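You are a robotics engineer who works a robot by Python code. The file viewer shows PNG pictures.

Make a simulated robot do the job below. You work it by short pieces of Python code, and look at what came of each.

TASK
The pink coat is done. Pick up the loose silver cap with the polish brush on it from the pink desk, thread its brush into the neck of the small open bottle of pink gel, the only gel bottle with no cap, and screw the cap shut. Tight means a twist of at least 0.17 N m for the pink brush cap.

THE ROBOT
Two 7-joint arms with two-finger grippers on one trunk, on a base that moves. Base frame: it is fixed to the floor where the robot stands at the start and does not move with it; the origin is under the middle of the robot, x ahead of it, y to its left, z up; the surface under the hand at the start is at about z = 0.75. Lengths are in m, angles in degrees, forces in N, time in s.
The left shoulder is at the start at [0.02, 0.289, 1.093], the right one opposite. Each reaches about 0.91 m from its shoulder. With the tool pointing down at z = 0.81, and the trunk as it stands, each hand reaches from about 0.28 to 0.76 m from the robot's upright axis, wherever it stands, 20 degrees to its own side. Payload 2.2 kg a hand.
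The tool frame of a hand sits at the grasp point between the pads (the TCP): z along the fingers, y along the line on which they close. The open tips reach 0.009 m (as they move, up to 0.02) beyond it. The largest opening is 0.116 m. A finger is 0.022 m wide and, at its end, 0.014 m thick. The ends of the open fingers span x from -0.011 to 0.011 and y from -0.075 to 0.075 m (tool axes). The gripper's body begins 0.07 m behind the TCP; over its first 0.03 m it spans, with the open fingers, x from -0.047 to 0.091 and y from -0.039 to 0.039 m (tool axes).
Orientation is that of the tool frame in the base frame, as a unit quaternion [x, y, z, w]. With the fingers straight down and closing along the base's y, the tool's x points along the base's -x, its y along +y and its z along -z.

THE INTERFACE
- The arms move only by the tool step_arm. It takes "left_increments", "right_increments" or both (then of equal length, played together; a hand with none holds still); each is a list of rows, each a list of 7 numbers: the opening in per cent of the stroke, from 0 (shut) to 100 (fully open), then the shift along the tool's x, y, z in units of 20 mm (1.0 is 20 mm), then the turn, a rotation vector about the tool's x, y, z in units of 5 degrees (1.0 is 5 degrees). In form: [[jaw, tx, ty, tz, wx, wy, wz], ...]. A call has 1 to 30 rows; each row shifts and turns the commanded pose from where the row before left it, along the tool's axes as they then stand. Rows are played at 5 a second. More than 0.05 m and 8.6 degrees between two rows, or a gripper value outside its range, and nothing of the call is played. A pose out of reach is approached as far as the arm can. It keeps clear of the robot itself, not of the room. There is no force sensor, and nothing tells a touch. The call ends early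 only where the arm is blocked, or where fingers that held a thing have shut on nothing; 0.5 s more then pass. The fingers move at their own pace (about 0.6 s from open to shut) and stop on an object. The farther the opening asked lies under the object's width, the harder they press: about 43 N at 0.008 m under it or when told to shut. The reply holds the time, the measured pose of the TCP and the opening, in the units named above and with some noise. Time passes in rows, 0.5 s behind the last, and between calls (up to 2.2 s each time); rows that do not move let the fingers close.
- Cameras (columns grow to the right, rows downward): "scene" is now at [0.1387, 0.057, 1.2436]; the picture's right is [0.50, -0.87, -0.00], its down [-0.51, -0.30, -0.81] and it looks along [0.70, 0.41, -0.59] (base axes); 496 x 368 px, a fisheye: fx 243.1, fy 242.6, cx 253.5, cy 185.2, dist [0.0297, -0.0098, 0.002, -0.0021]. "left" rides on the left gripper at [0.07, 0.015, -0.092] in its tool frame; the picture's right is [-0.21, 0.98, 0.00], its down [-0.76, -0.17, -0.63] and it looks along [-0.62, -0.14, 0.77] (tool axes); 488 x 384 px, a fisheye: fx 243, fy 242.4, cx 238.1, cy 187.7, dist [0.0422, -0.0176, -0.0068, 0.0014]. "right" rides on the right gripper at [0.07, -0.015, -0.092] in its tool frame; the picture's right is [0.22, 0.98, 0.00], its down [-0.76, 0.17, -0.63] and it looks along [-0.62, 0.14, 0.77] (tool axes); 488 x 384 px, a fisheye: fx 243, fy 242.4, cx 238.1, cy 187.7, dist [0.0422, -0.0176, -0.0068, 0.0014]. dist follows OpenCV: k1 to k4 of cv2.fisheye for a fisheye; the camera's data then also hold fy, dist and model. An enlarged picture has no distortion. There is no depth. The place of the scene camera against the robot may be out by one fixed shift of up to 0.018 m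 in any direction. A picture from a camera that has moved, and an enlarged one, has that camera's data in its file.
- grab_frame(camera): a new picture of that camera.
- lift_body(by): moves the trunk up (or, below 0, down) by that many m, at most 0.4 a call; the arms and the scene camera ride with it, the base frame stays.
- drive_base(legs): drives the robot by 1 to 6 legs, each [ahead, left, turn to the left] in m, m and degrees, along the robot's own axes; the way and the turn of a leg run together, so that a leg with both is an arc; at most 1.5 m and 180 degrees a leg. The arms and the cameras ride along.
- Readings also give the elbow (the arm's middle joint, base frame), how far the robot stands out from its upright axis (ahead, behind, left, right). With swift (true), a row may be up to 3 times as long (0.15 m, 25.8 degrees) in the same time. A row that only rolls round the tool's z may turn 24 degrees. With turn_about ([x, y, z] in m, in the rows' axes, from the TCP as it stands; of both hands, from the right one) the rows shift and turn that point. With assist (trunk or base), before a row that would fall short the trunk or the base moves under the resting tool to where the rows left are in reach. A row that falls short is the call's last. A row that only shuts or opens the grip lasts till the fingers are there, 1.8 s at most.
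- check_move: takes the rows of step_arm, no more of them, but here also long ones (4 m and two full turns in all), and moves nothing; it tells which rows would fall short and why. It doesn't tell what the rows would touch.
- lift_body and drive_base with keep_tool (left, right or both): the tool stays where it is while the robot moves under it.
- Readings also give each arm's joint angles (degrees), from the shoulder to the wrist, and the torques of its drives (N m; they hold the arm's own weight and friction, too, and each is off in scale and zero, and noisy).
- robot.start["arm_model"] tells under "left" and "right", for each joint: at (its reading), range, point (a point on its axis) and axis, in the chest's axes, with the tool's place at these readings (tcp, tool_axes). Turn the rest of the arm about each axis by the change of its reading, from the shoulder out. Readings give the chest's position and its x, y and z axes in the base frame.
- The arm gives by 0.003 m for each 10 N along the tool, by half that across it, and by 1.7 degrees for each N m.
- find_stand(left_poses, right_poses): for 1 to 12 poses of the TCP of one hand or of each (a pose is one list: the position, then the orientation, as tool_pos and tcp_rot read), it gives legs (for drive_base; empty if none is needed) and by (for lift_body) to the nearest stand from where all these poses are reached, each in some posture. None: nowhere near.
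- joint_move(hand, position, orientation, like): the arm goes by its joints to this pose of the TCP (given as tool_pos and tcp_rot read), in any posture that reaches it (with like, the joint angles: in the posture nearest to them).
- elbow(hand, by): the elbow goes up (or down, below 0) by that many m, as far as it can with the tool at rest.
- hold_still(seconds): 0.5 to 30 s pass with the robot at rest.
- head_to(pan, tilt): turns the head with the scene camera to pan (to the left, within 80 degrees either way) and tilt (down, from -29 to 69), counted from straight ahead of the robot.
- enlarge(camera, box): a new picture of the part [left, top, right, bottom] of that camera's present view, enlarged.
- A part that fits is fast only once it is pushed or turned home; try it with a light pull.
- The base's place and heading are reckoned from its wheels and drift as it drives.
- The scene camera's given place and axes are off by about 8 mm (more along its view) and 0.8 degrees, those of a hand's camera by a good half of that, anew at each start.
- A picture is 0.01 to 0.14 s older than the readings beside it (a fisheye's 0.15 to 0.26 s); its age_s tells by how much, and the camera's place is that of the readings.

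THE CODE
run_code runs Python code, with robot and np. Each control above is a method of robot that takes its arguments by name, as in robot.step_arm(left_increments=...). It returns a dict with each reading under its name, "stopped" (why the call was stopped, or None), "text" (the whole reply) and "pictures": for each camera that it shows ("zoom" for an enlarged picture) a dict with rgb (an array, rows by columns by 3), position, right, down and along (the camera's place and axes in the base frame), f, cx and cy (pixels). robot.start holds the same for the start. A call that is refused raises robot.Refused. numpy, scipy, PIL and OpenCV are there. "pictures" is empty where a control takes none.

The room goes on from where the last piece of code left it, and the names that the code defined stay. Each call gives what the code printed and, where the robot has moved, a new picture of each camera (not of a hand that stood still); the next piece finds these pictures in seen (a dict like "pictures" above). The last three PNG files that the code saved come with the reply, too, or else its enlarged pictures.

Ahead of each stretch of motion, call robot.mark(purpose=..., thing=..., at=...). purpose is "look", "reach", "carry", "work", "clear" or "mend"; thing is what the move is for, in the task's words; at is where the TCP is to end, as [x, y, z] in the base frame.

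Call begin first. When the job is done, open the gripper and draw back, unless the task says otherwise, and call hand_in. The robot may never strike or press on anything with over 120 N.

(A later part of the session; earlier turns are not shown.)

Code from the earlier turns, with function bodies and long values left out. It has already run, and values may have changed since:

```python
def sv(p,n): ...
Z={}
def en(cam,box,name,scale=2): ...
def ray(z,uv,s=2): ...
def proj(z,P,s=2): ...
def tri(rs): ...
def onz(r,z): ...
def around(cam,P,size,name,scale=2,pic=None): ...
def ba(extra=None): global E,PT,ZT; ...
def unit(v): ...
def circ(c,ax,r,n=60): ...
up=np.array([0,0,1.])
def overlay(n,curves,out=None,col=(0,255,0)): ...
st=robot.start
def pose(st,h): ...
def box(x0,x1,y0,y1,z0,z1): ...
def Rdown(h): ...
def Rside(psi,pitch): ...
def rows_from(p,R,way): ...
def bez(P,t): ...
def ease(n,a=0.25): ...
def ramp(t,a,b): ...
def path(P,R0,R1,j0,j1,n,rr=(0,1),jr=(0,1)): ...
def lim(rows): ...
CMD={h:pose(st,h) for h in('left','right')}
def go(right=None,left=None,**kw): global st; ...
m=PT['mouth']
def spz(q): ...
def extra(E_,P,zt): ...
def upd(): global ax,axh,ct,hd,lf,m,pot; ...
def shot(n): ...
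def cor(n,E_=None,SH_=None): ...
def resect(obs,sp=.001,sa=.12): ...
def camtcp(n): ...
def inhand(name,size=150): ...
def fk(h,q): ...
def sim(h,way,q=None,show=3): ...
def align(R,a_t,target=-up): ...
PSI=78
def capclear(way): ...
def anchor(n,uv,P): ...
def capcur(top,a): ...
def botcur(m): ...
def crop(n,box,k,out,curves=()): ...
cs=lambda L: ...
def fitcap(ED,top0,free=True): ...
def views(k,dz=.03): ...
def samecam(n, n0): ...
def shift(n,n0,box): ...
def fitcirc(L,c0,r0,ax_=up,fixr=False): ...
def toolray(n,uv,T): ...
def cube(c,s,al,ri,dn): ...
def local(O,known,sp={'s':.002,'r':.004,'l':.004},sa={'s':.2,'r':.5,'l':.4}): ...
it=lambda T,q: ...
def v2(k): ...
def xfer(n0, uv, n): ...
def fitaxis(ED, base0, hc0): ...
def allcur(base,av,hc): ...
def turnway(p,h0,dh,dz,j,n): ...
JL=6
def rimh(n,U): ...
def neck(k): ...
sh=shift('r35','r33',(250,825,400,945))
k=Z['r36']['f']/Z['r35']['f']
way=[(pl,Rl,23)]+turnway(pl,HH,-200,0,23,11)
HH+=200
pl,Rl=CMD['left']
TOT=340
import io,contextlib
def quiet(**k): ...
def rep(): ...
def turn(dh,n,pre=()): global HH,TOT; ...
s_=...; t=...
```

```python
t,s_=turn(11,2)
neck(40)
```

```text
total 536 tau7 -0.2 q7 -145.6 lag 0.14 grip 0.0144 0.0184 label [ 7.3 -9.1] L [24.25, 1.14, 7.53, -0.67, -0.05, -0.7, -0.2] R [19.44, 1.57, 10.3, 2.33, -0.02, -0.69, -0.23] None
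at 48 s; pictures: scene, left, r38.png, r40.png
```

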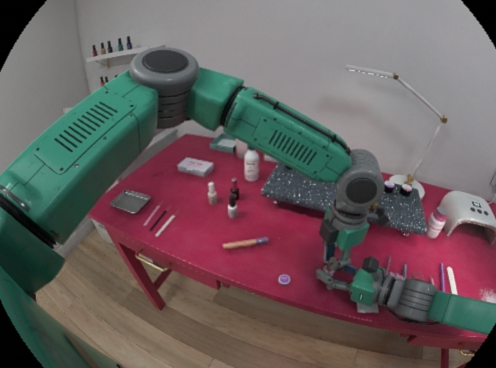

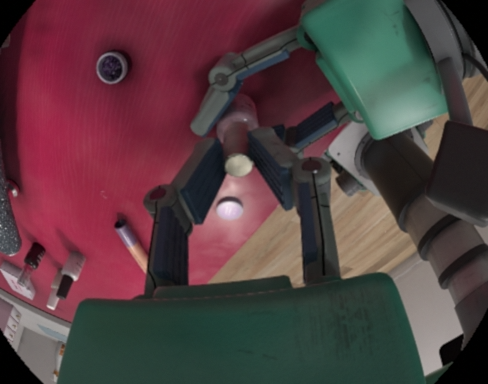

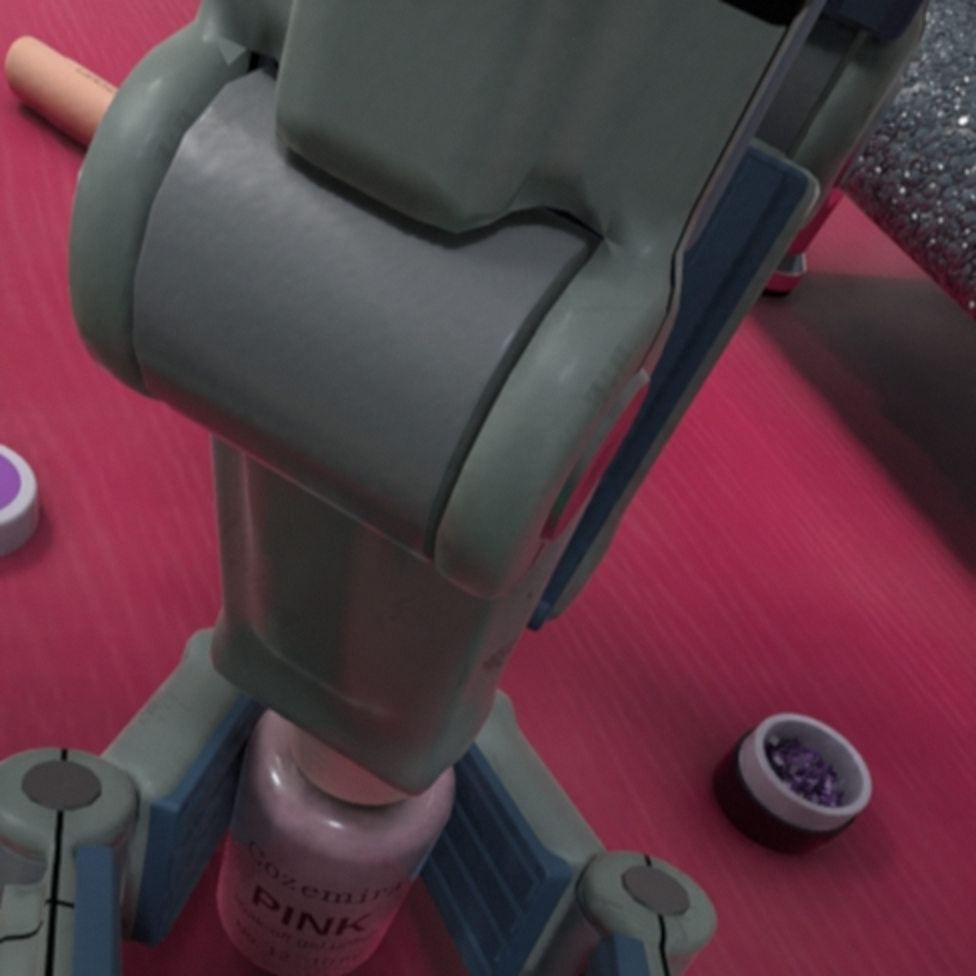

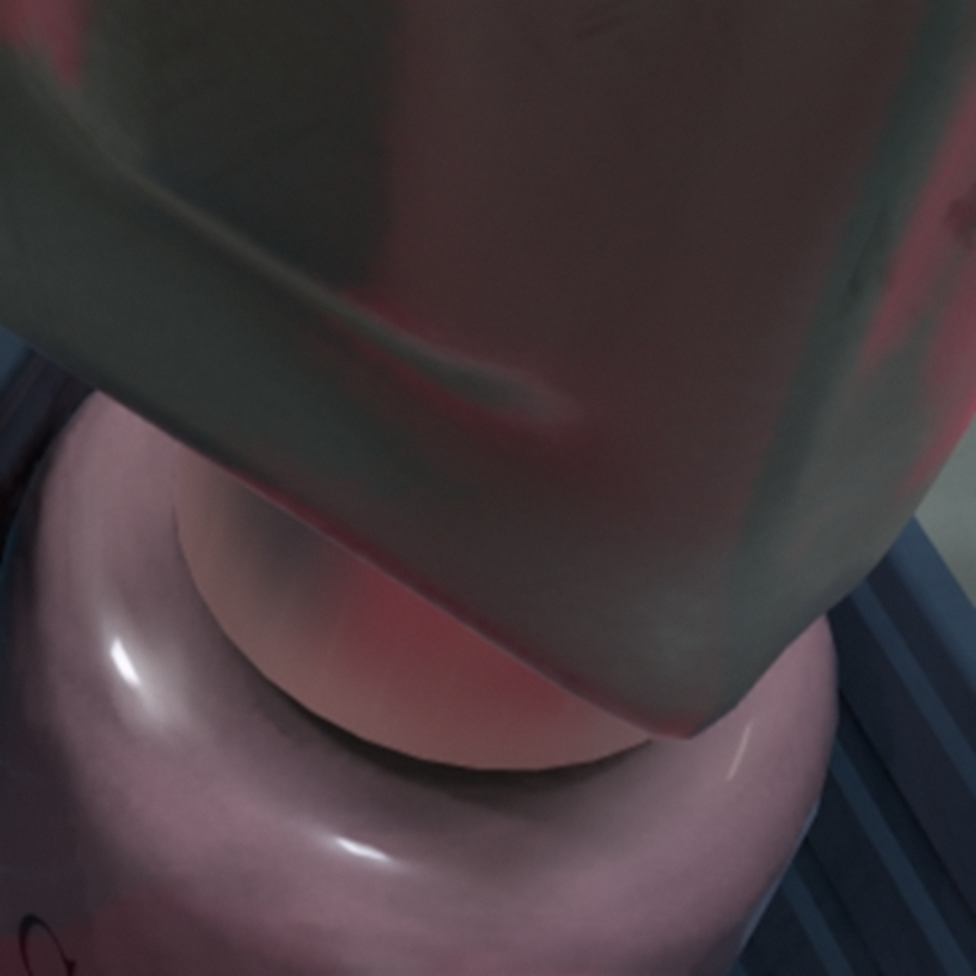

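```python
pl,Rl=CMD['left']; p,R=CMD['right']; JL=0
go(right=[(p,R,0)],left=[(pl,Rl,0)])
def v3(k):
    en('right',[185,110,305,230],'r%d'%k); around('scene',m+up*.01,44,'s%d'%k); en('left',[90,30,310,250],'l%d'%k)
v3(41)
```

```text
right 1 rows, max step (np.float64(0.0), np.float64(0.0))
left 1 rows, max step (np.float64(0.0), np.float64(0.0))
right pos [0.4827 0.0568 0.778 ] err mm [-1.1  0.3  0.5] rot err [ 0.05  0.03 -0.46] grip 0.0178 
 q [71.2, 27.7, 75.1, 97.9, 27.5, -2.6, 41.3] 
 tau [19.76, 1.74, 11.02, 2.09, 0.08, -0.65, -0.08] elbow [0.335, -0.4316, 0.9738]
left pos [0.4831 0.0565 0.8298] err mm [ 0.5 -1.9  2.4] rot err [-0.15 -0.07  0.14] grip 0.0144 
 q [105.4, 14.1, 62.9, 96.1, -76.6, -65.7, -145.3] 
 tau [23.59, 1.23, 7.28, -0.4, 0.23, -0.58, -0.21] elbow [0.3734, 0.346, 1.1694]
stopped None t 48.7 chest [0.0041, 0.0007, 1.0885] [-0.0011, 0.0019, 0.2]
at 49 s; pictures: scene, r41.png, s41.png, l41.png
```

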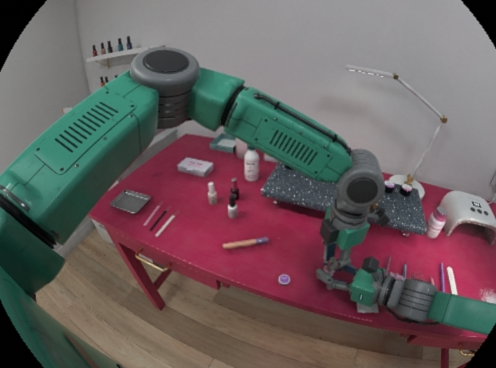

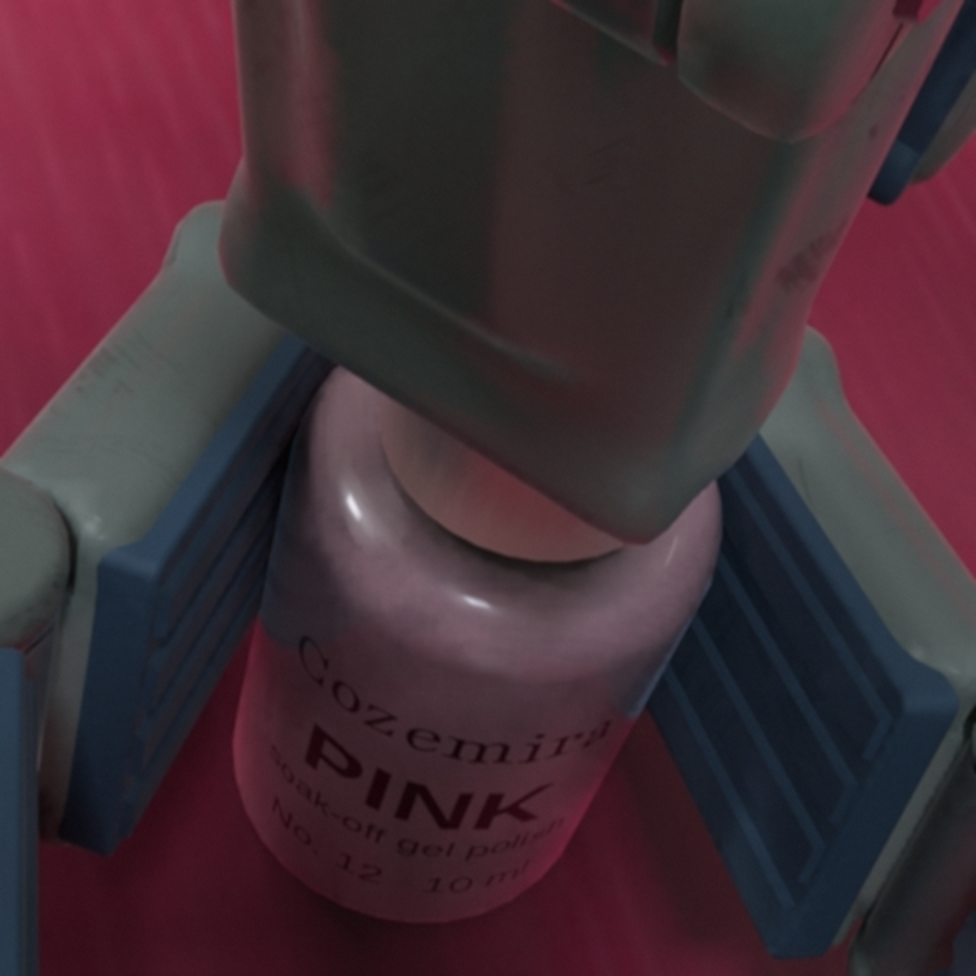

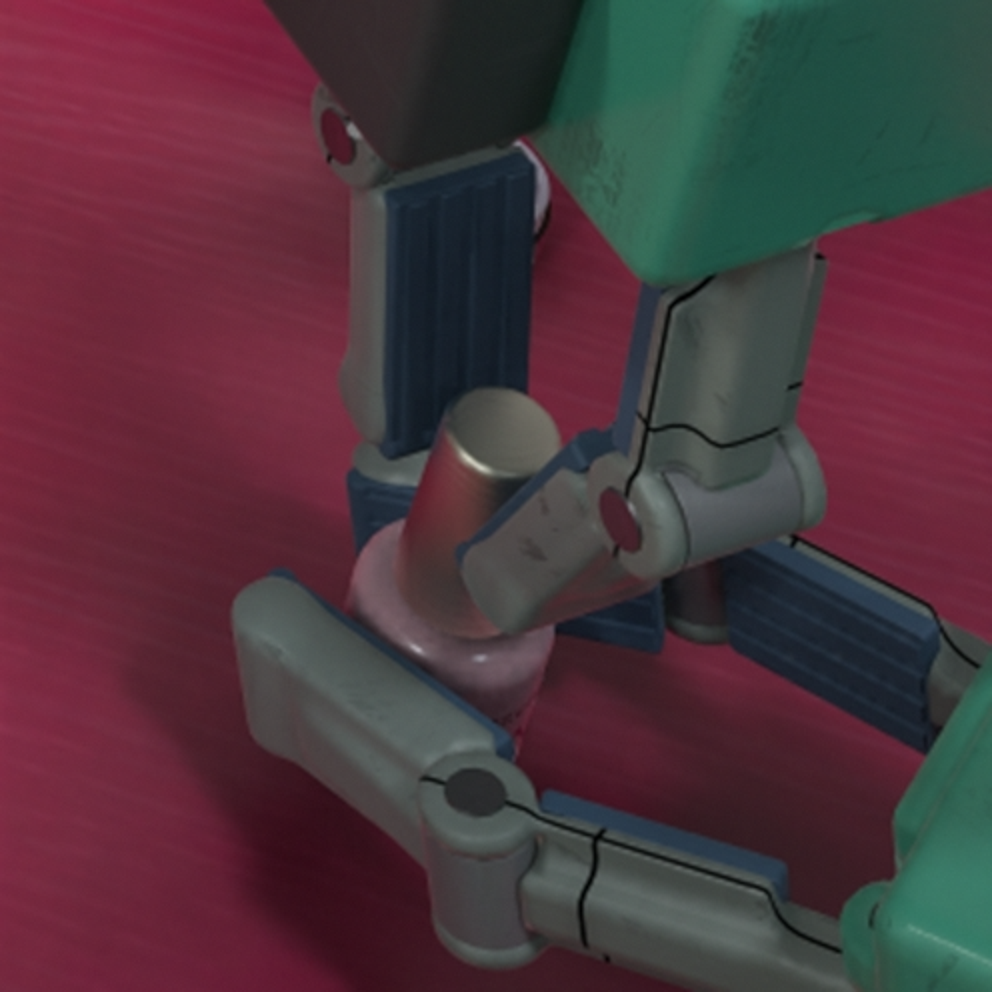

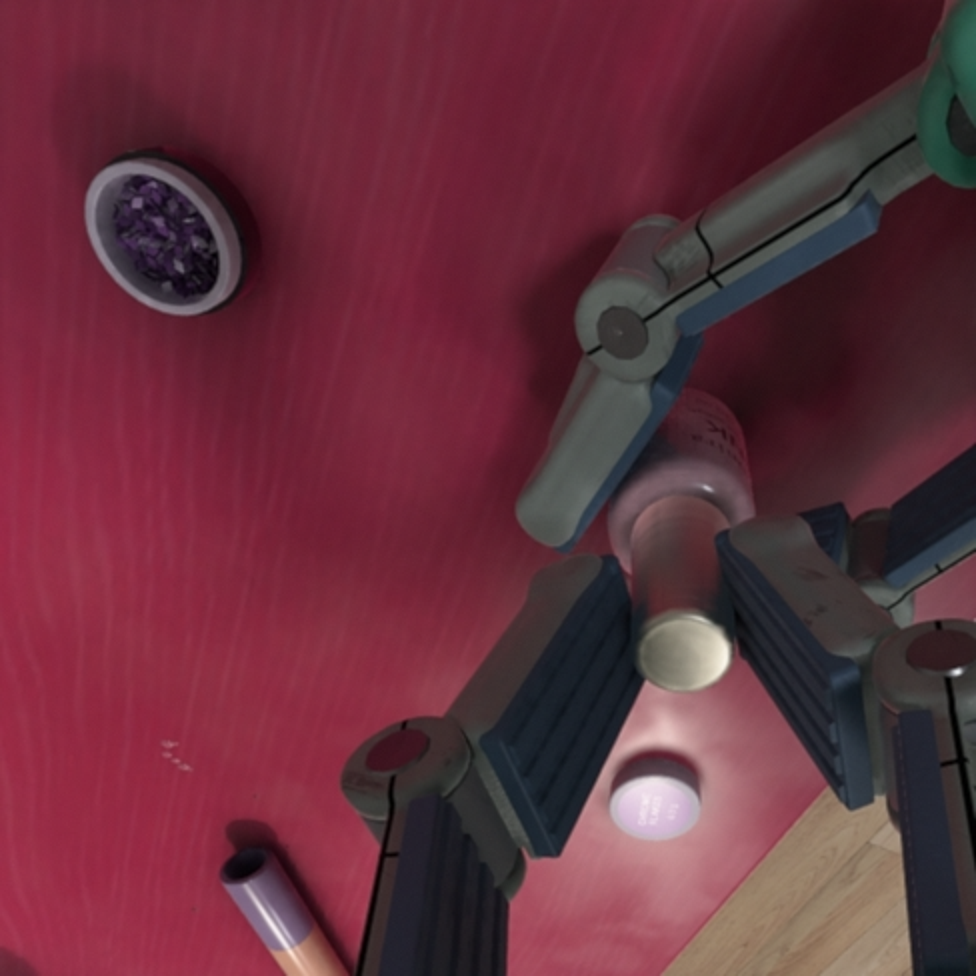

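```python
def rep():
    p_,R_=pose(st,'left'); en('right',[185,110,305,230],'r42')
    try: s_=shift('r42','r41',(290,700,570,850))
    except Exception as ex: s_=np.array([99,99])
    print('total',TOT,'tau7',st['left_joint torques'][6],'q7',st['left_joint angles'][6],'lag',np.degrees((R_*CMD['left'][1].inv()).as_rotvec())[2].round(2),'grip',st['left_grip_width'],st['right_grip_width'],'label',s_.round(1),'L',st['left_joint torques'],'R',st['right_joint torques'],st['stopped'])
    return st['left_joint torques'][6],s_
en('left',[215,125,261,181],'l43a'); neck(43)
t,s_=turn(8,2)
en('left',[215,125,261,181],'l44'); neck(44)
```

```text
total 544 tau7 -0.29 q7 -152.9 lag 0.23 grip 0.0144 0.0178 label [-1.1  0.2] L [23.91, 1.38, 7.22, -0.37, 0.14, -0.68, -0.29] R [19.01, 2.33, 10.26, 1.74, 0.04, -0.57, -0.15] None
at 50 s; pictures: scene, left, r42.png, l44.png, r44.png
```

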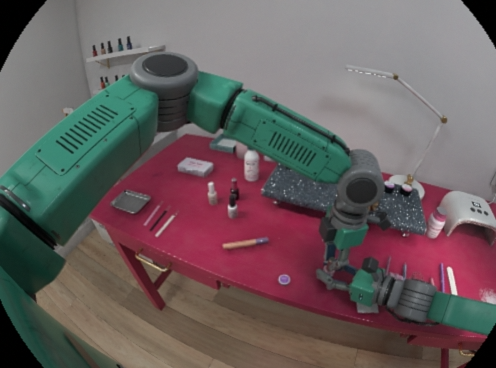

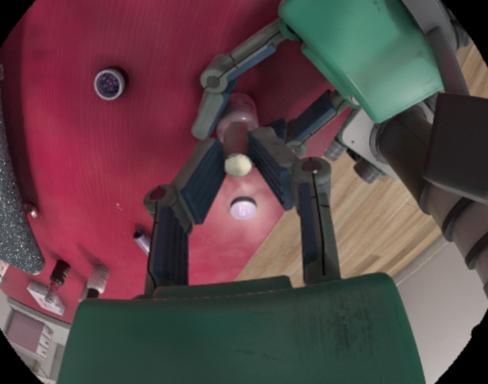

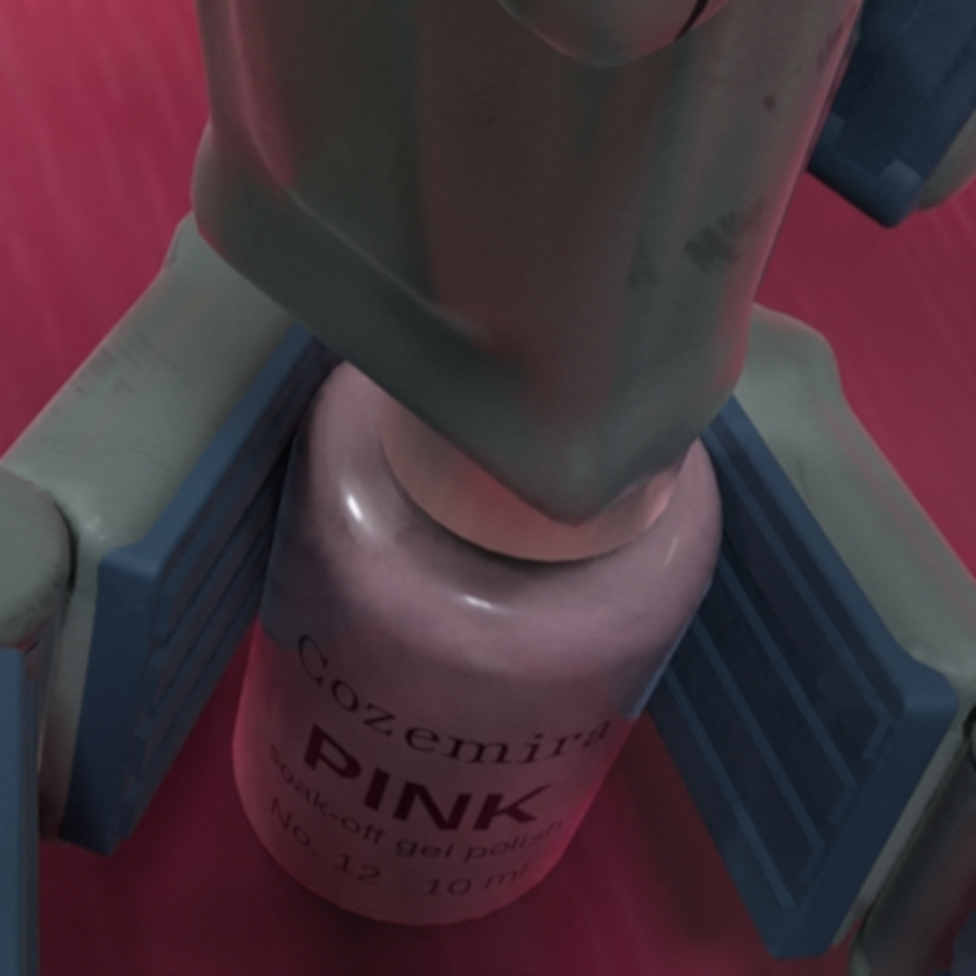

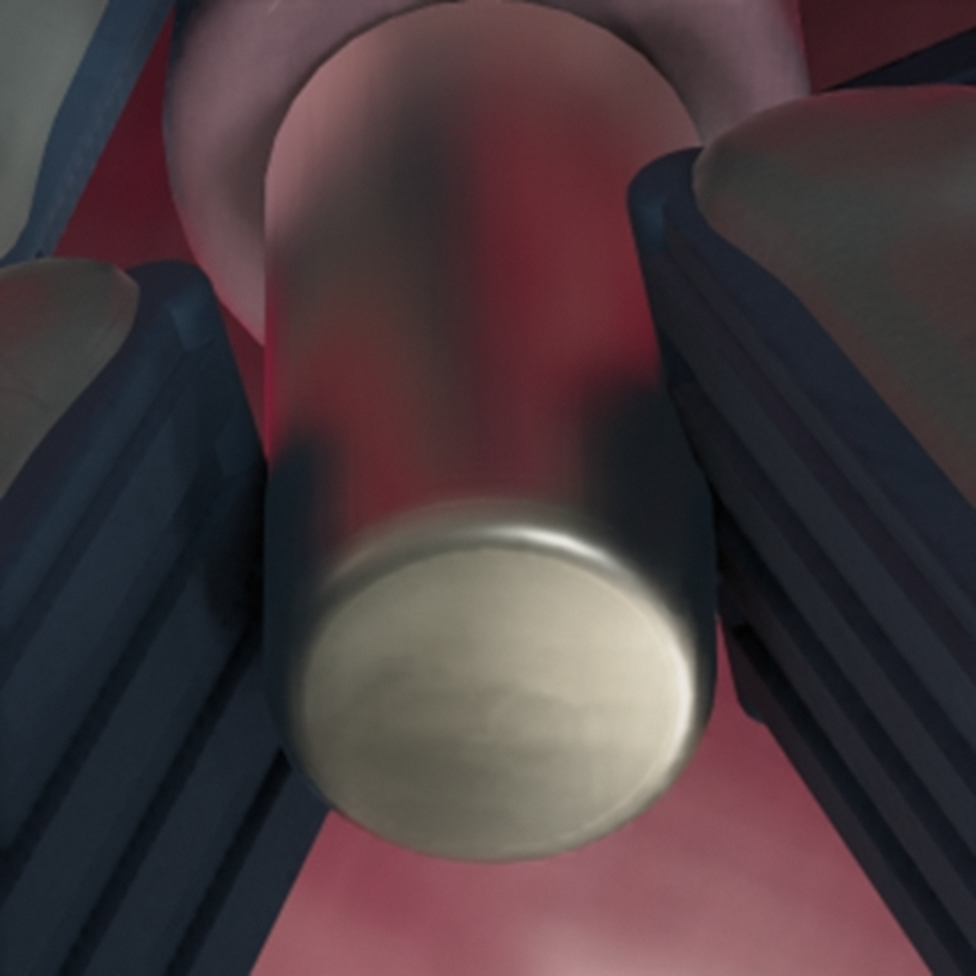

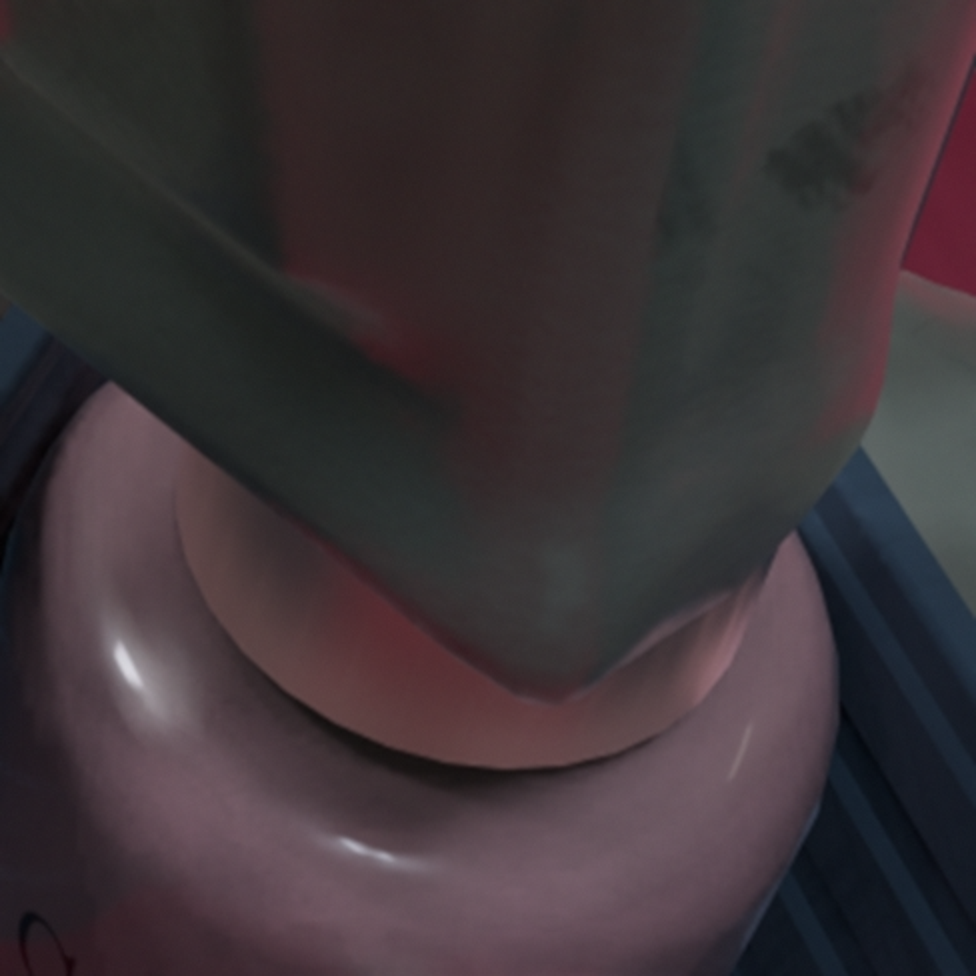

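```python
t,s_=turn(7,2)
around('scene',m+up*.01,44,'s45'); en('left',[90,30,310,250],'l45')
```

```text
total 551 tau7 -0.39 q7 -159.6 lag 0.82 grip 0.0144 0.0178 label [-3.4  1. ] L [23.24, 0.12, 7.62, -0.95, 0.14, -0.47, -0.39] R [19.73, 1.29, 10.3, 1.96, 0.08, -0.92, -0.19] None
at 50 s; pictures: scene, left, r42.png, s45.png, l45.png
```

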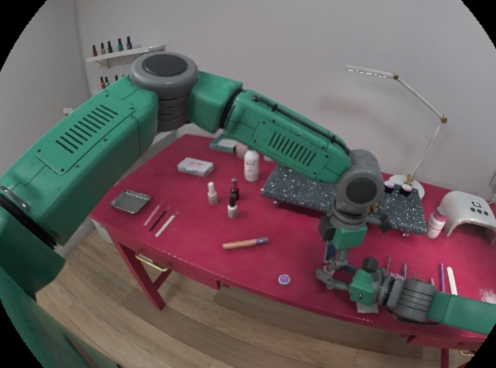

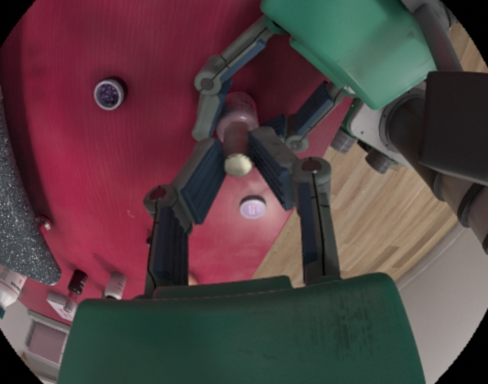

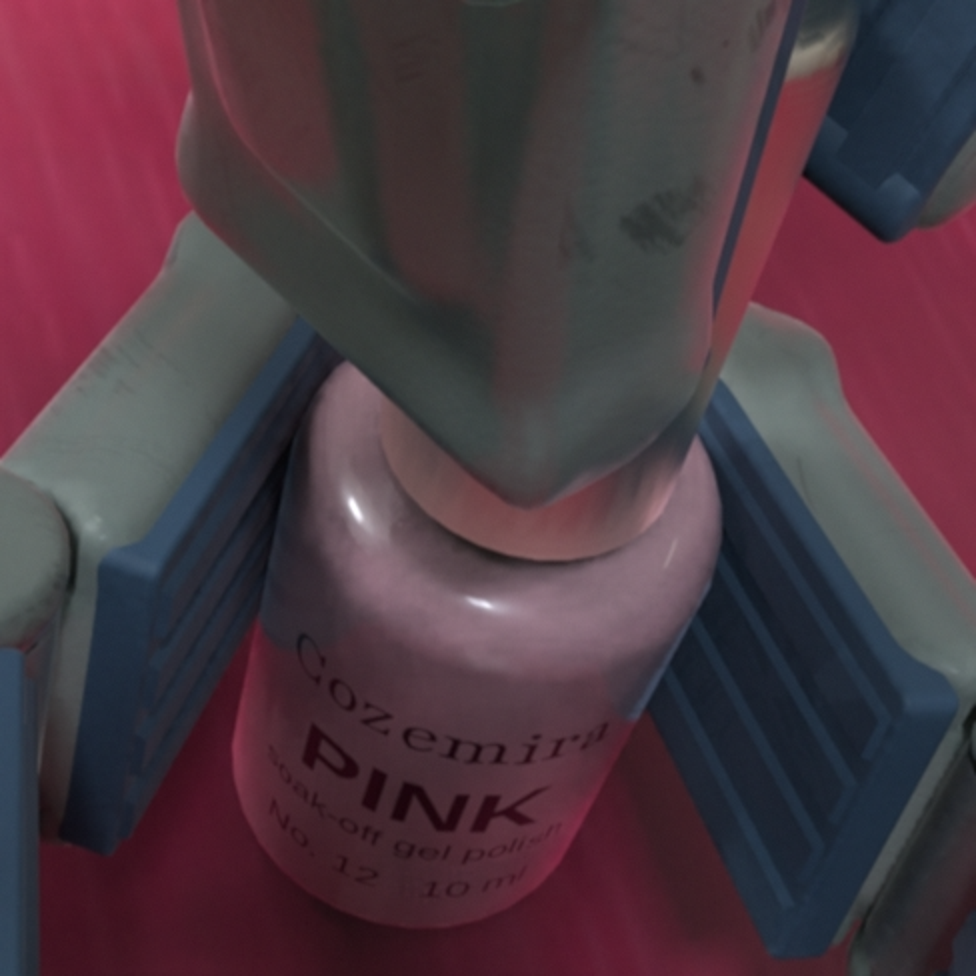

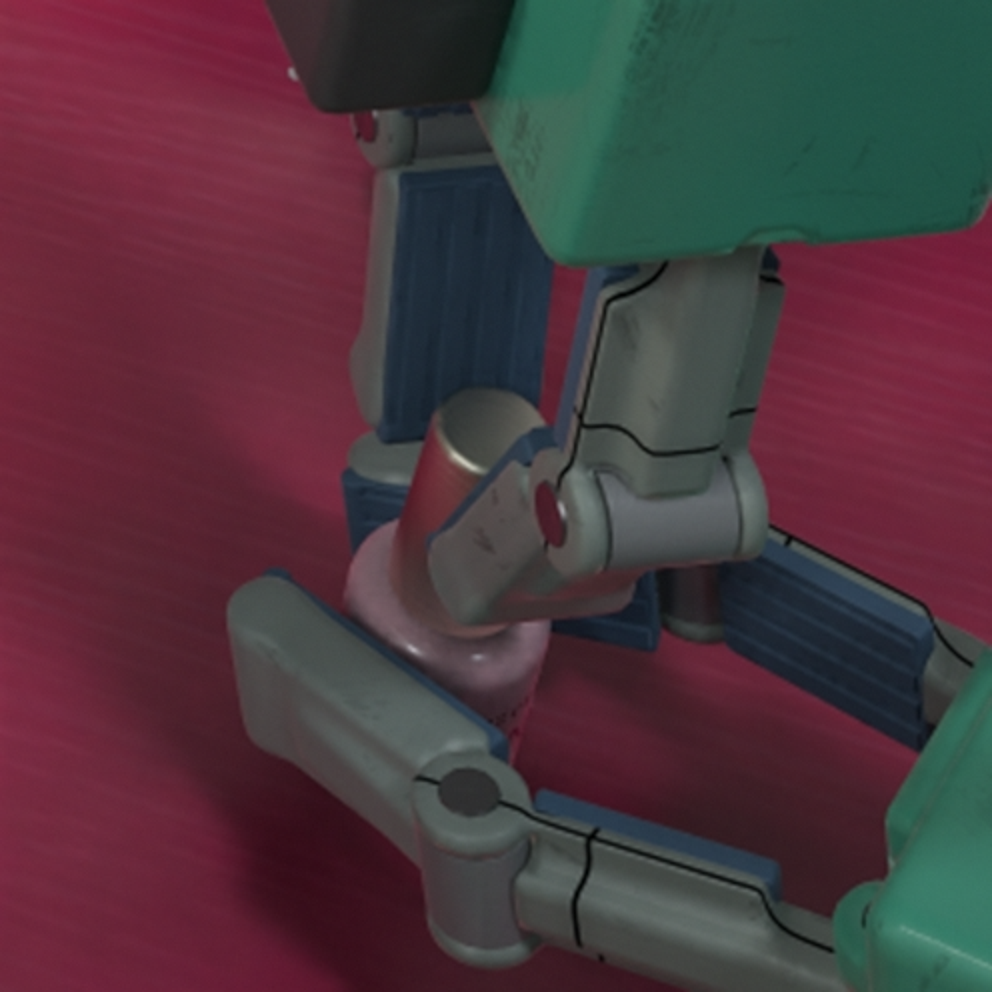

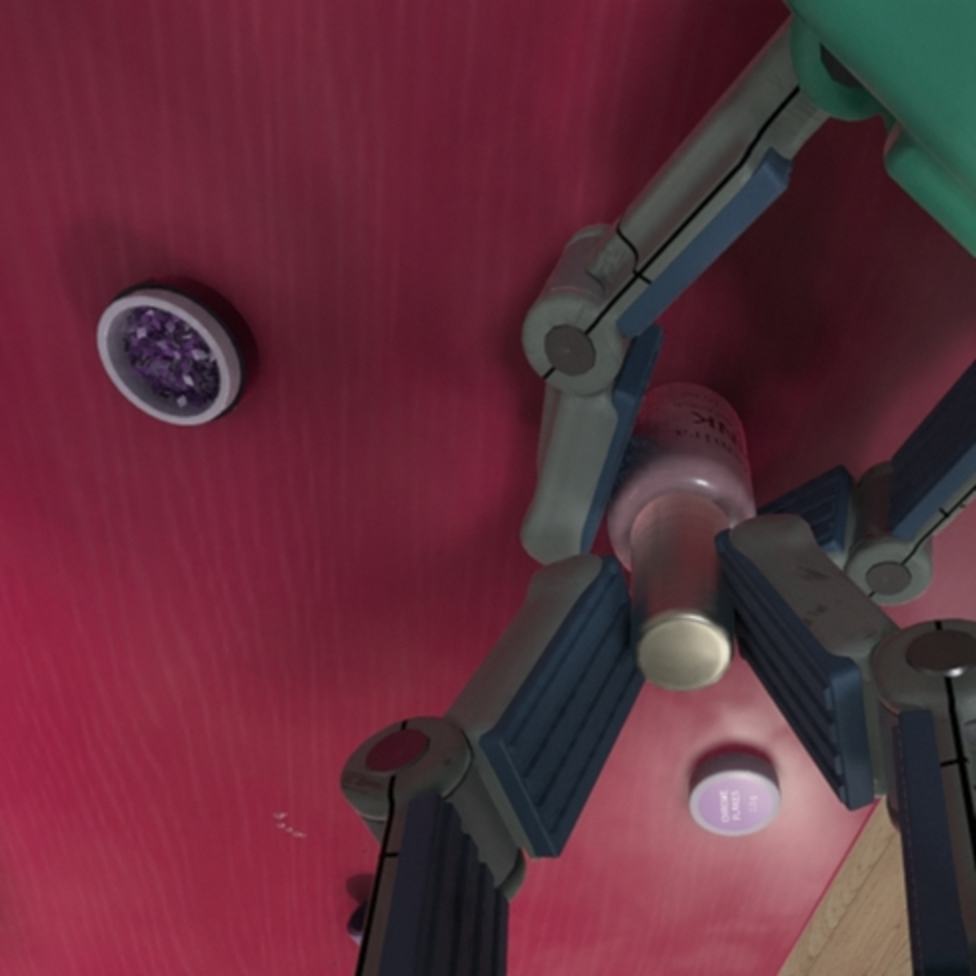

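```python
pl,Rl=CMD['left']; p,R=CMD['right']
ql=pl+np.array([-.01,.13,.15])
robot.mark(purpose='clear',thing='silver cap, now tight on the pink gel bottle',at=ql.tolist())
wl=[(pl,Rl,26)]+path([pl,pl+up*.09,pl+[0,.03,.14],ql],Rl,Rl,26,70,13,jr=(.3,.8))
wr=[(p,R,0)]*10+[(p,R,j) for j in(22,28,36,44)]
print(robot.check_move(left_increments=rows_from(pl,Rl,wl),right_increments=rows_from(p,R,wr))['text'])
go(left=wl,right=wr)
en('right',[130,20,370,260],'r46'); around('scene',m+up*.0,50,'s46')
```

```text
every row is in reach
right 14 rows, max step (np.float64(0.0), np.float64(0.0))
left 14 rows, max step (np.float64(0.022467673408800525), np.float64(0.0))
right pos [0.4818 0.0562 0.7783] err mm [-2.  -0.3  0.8] rot err [ 0.09  0.21 -0.01] grip 0.0497 
 q [71.9, 27.8, 74.3, 97.8, 27.7, -3.4, 41.6] 
 tau [18.77, -0.44, 9.85, 3.18, 0.03, -1.06, -0.18] elbow [0.3357, -0.4297, 0.9763]
left pos [0.4737 0.1866 0.9794] err mm [ 1.1 -1.8  2.1] rot err [0.11 0.2  0.21] grip 0.0797 
 q [118.9, 35.6, 69.5, 106.4, -68.5, -81.2, -170.9] 
 tau [22.34, -1.04, 8.76, -2.79, 0.0, 0.21, -0.05] elbow [0.2968, 0.4758, 1.2306]
stopped None t 54.8 chest [0.005, 0.0004, 1.088] [-0.0011, 0.0019, 0.2]
at 55 s; pictures: scene, right, left, r46.png, s46.png
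```

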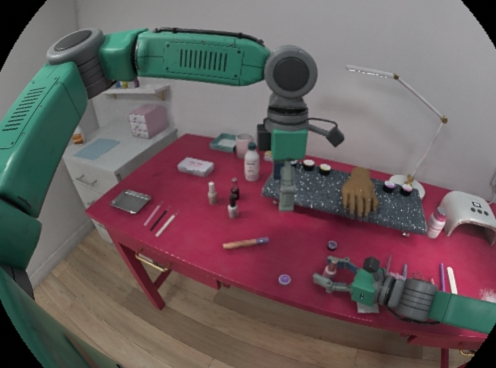

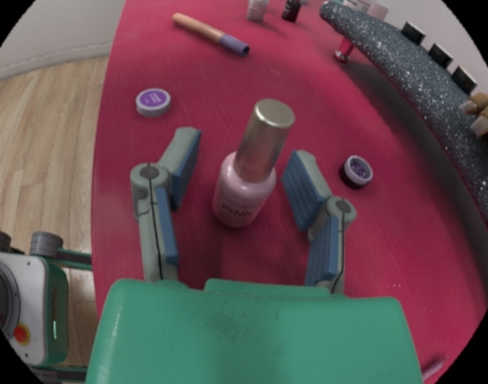

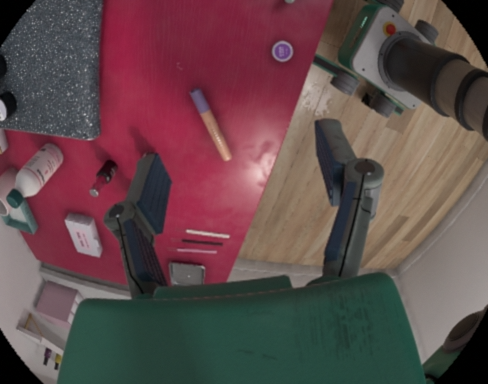

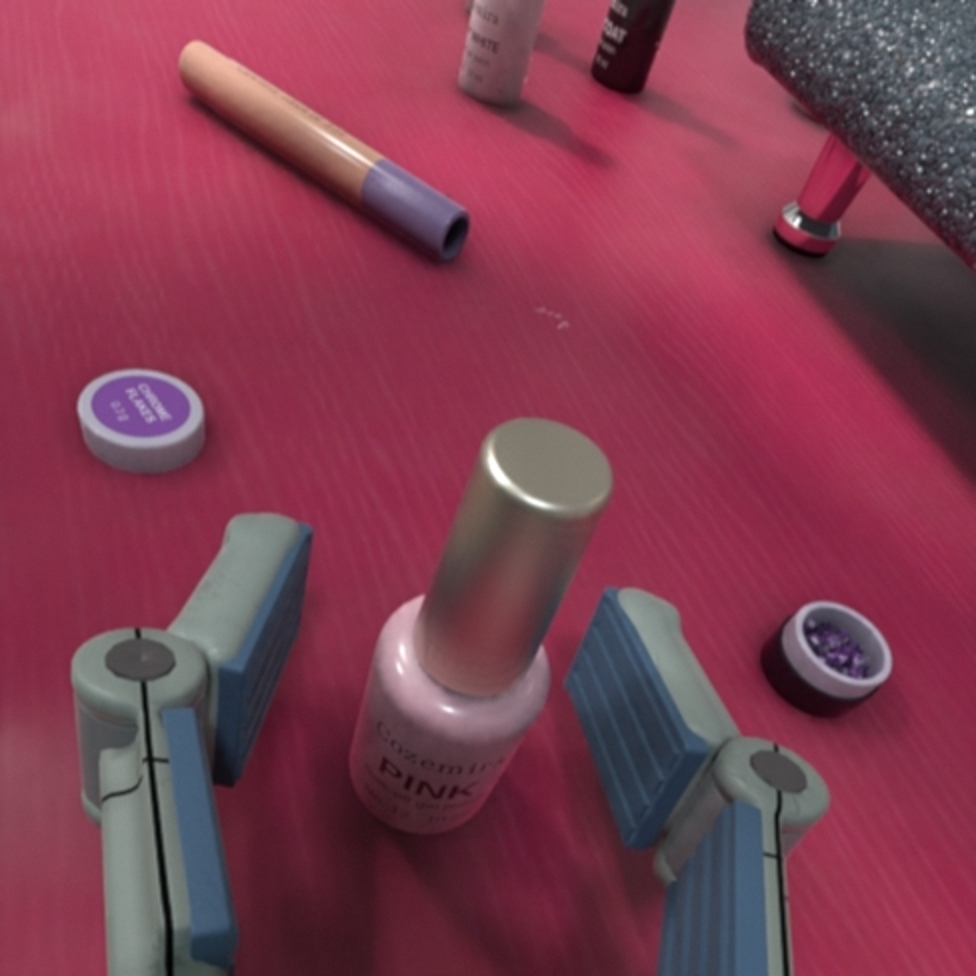

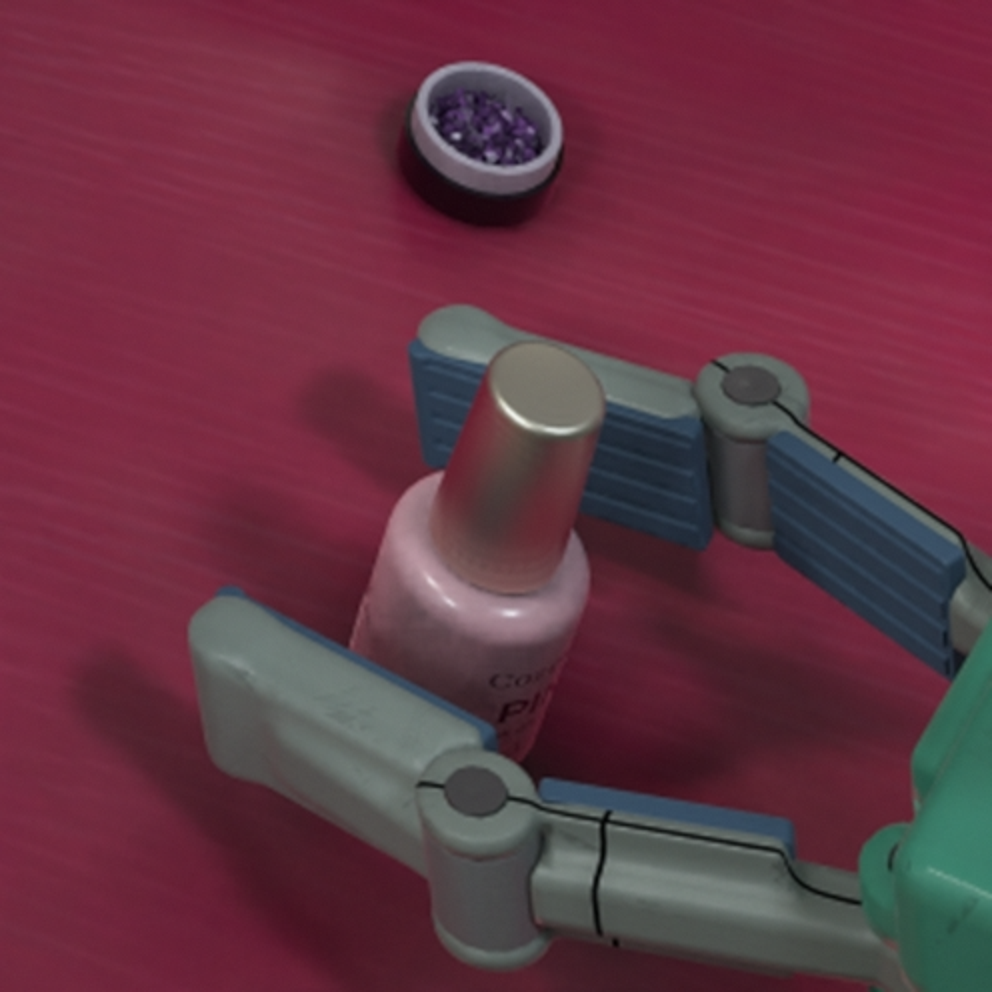

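```python
p,R=CMD['right']; h=np.array([np.cos(np.radians(PSI)),np.sin(np.radians(PSI)),0])
q=p-h*.13+up*.12
robot.mark(purpose='clear',thing='pink gel bottle',at=q.tolist())
wr=path([p,p-h*.075+up*.035,q],R,R,44,75,10,jr=(.1,.8))
txt=robot.check_move(right_increments=rows_from(p,R,wr))['text']; print(txt); assert 'every row' in txt
go(right=wr)
en('scene',[290,220,370,290],'s47'); en('scene',[230,170,470,340],'s48'); around('right',m-up*.012,110,'r47')
```

```text
every row is in reach
right 10 rows, max step (np.float64(0.02319575902497412), np.float64(0.0))
right pos [ 0.4577 -0.0721  0.9004] err mm [ 0.9 -1.4  2.9] rot err [ 0.11 -0.   -0.27] grip 0.0855 
 q [98.1, 48.2, 59.4, 118.8, 30.7, -9.0, 49.6] 
 tau [16.27, -1.9, 9.84, 1.12, 0.17, -0.89, -0.16] elbow [0.2818, -0.5398, 1.1094]
stopped None t 57.8 chest [0.0052, 0.0008, 1.0872] [-0.0011, 0.0019, 0.2]
at 58 s; pictures: scene, right, s47.png, s48.png, r47.png
```

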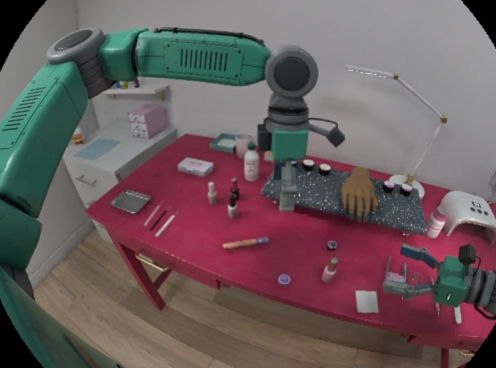

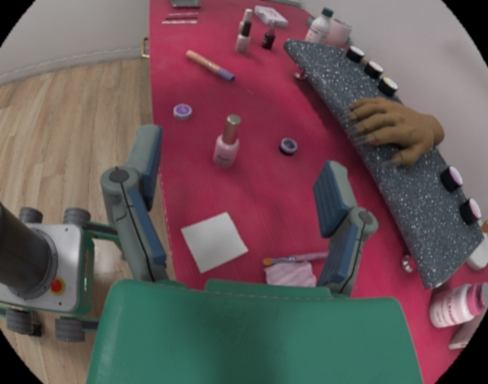

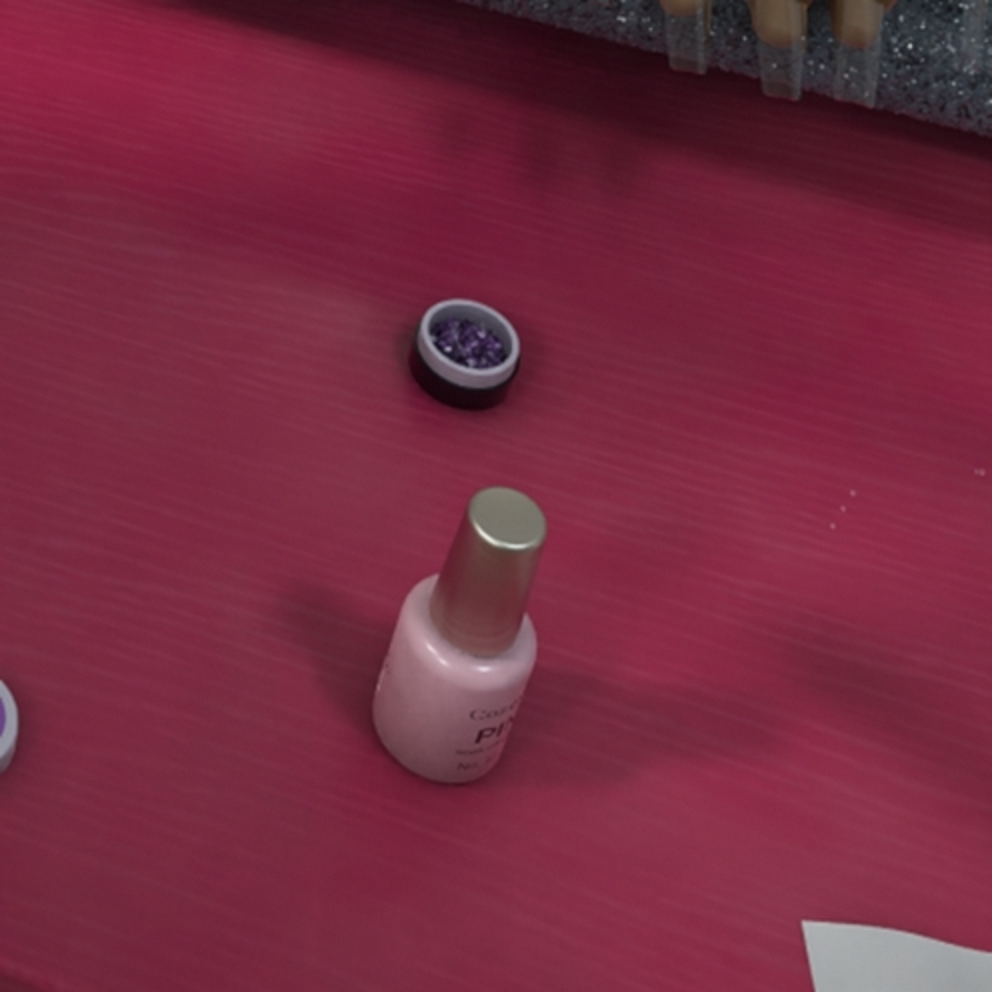

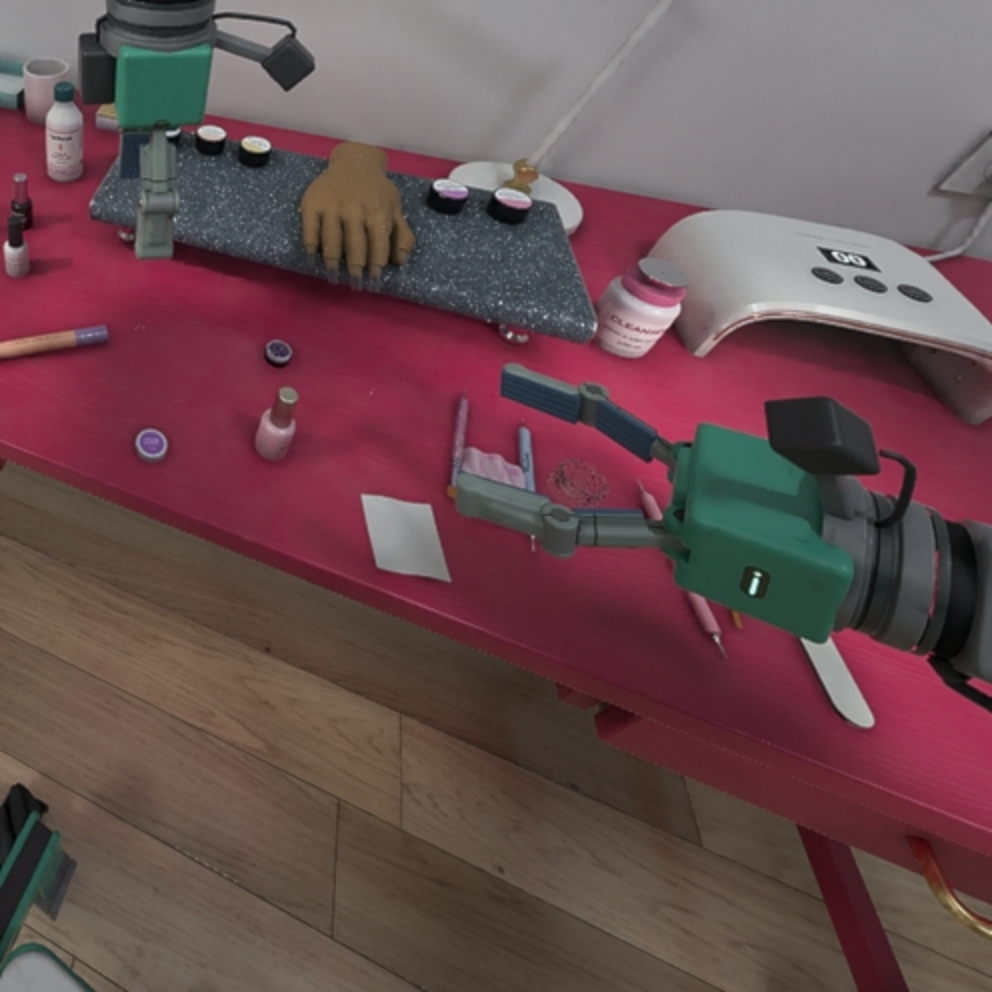

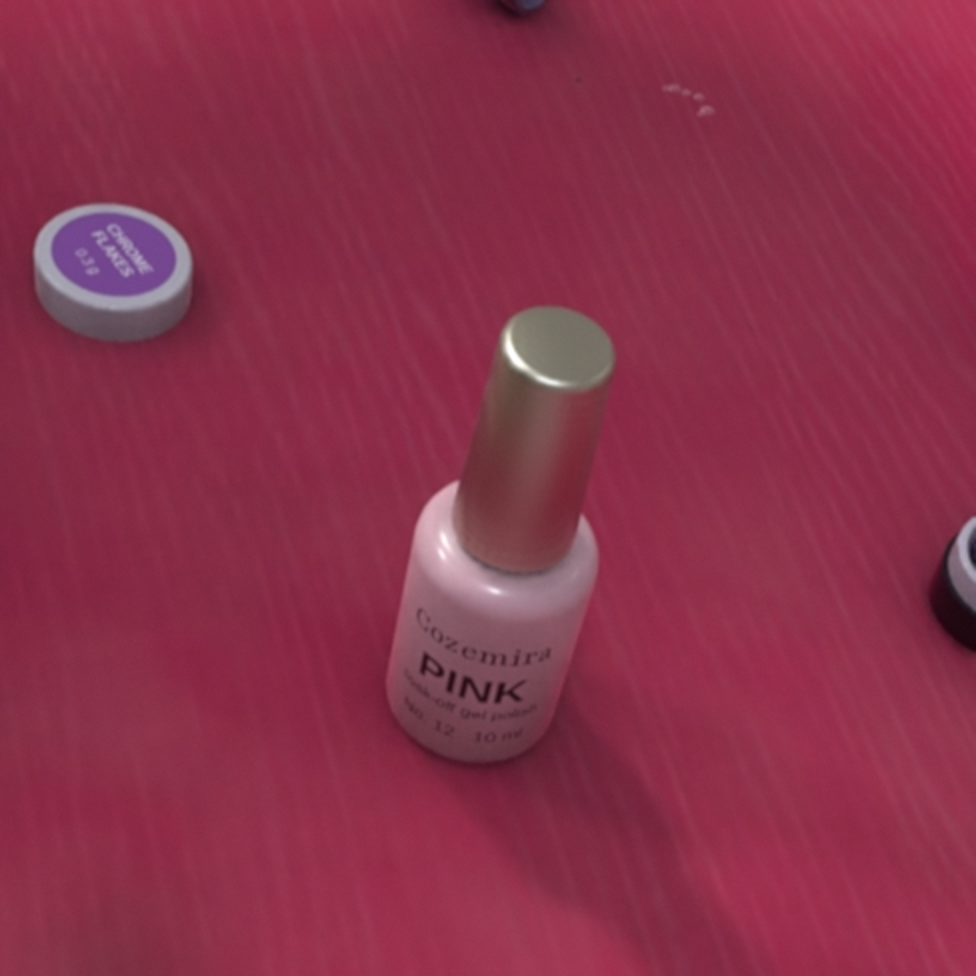

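Request:
hand_in()

```text
Handed in.
```

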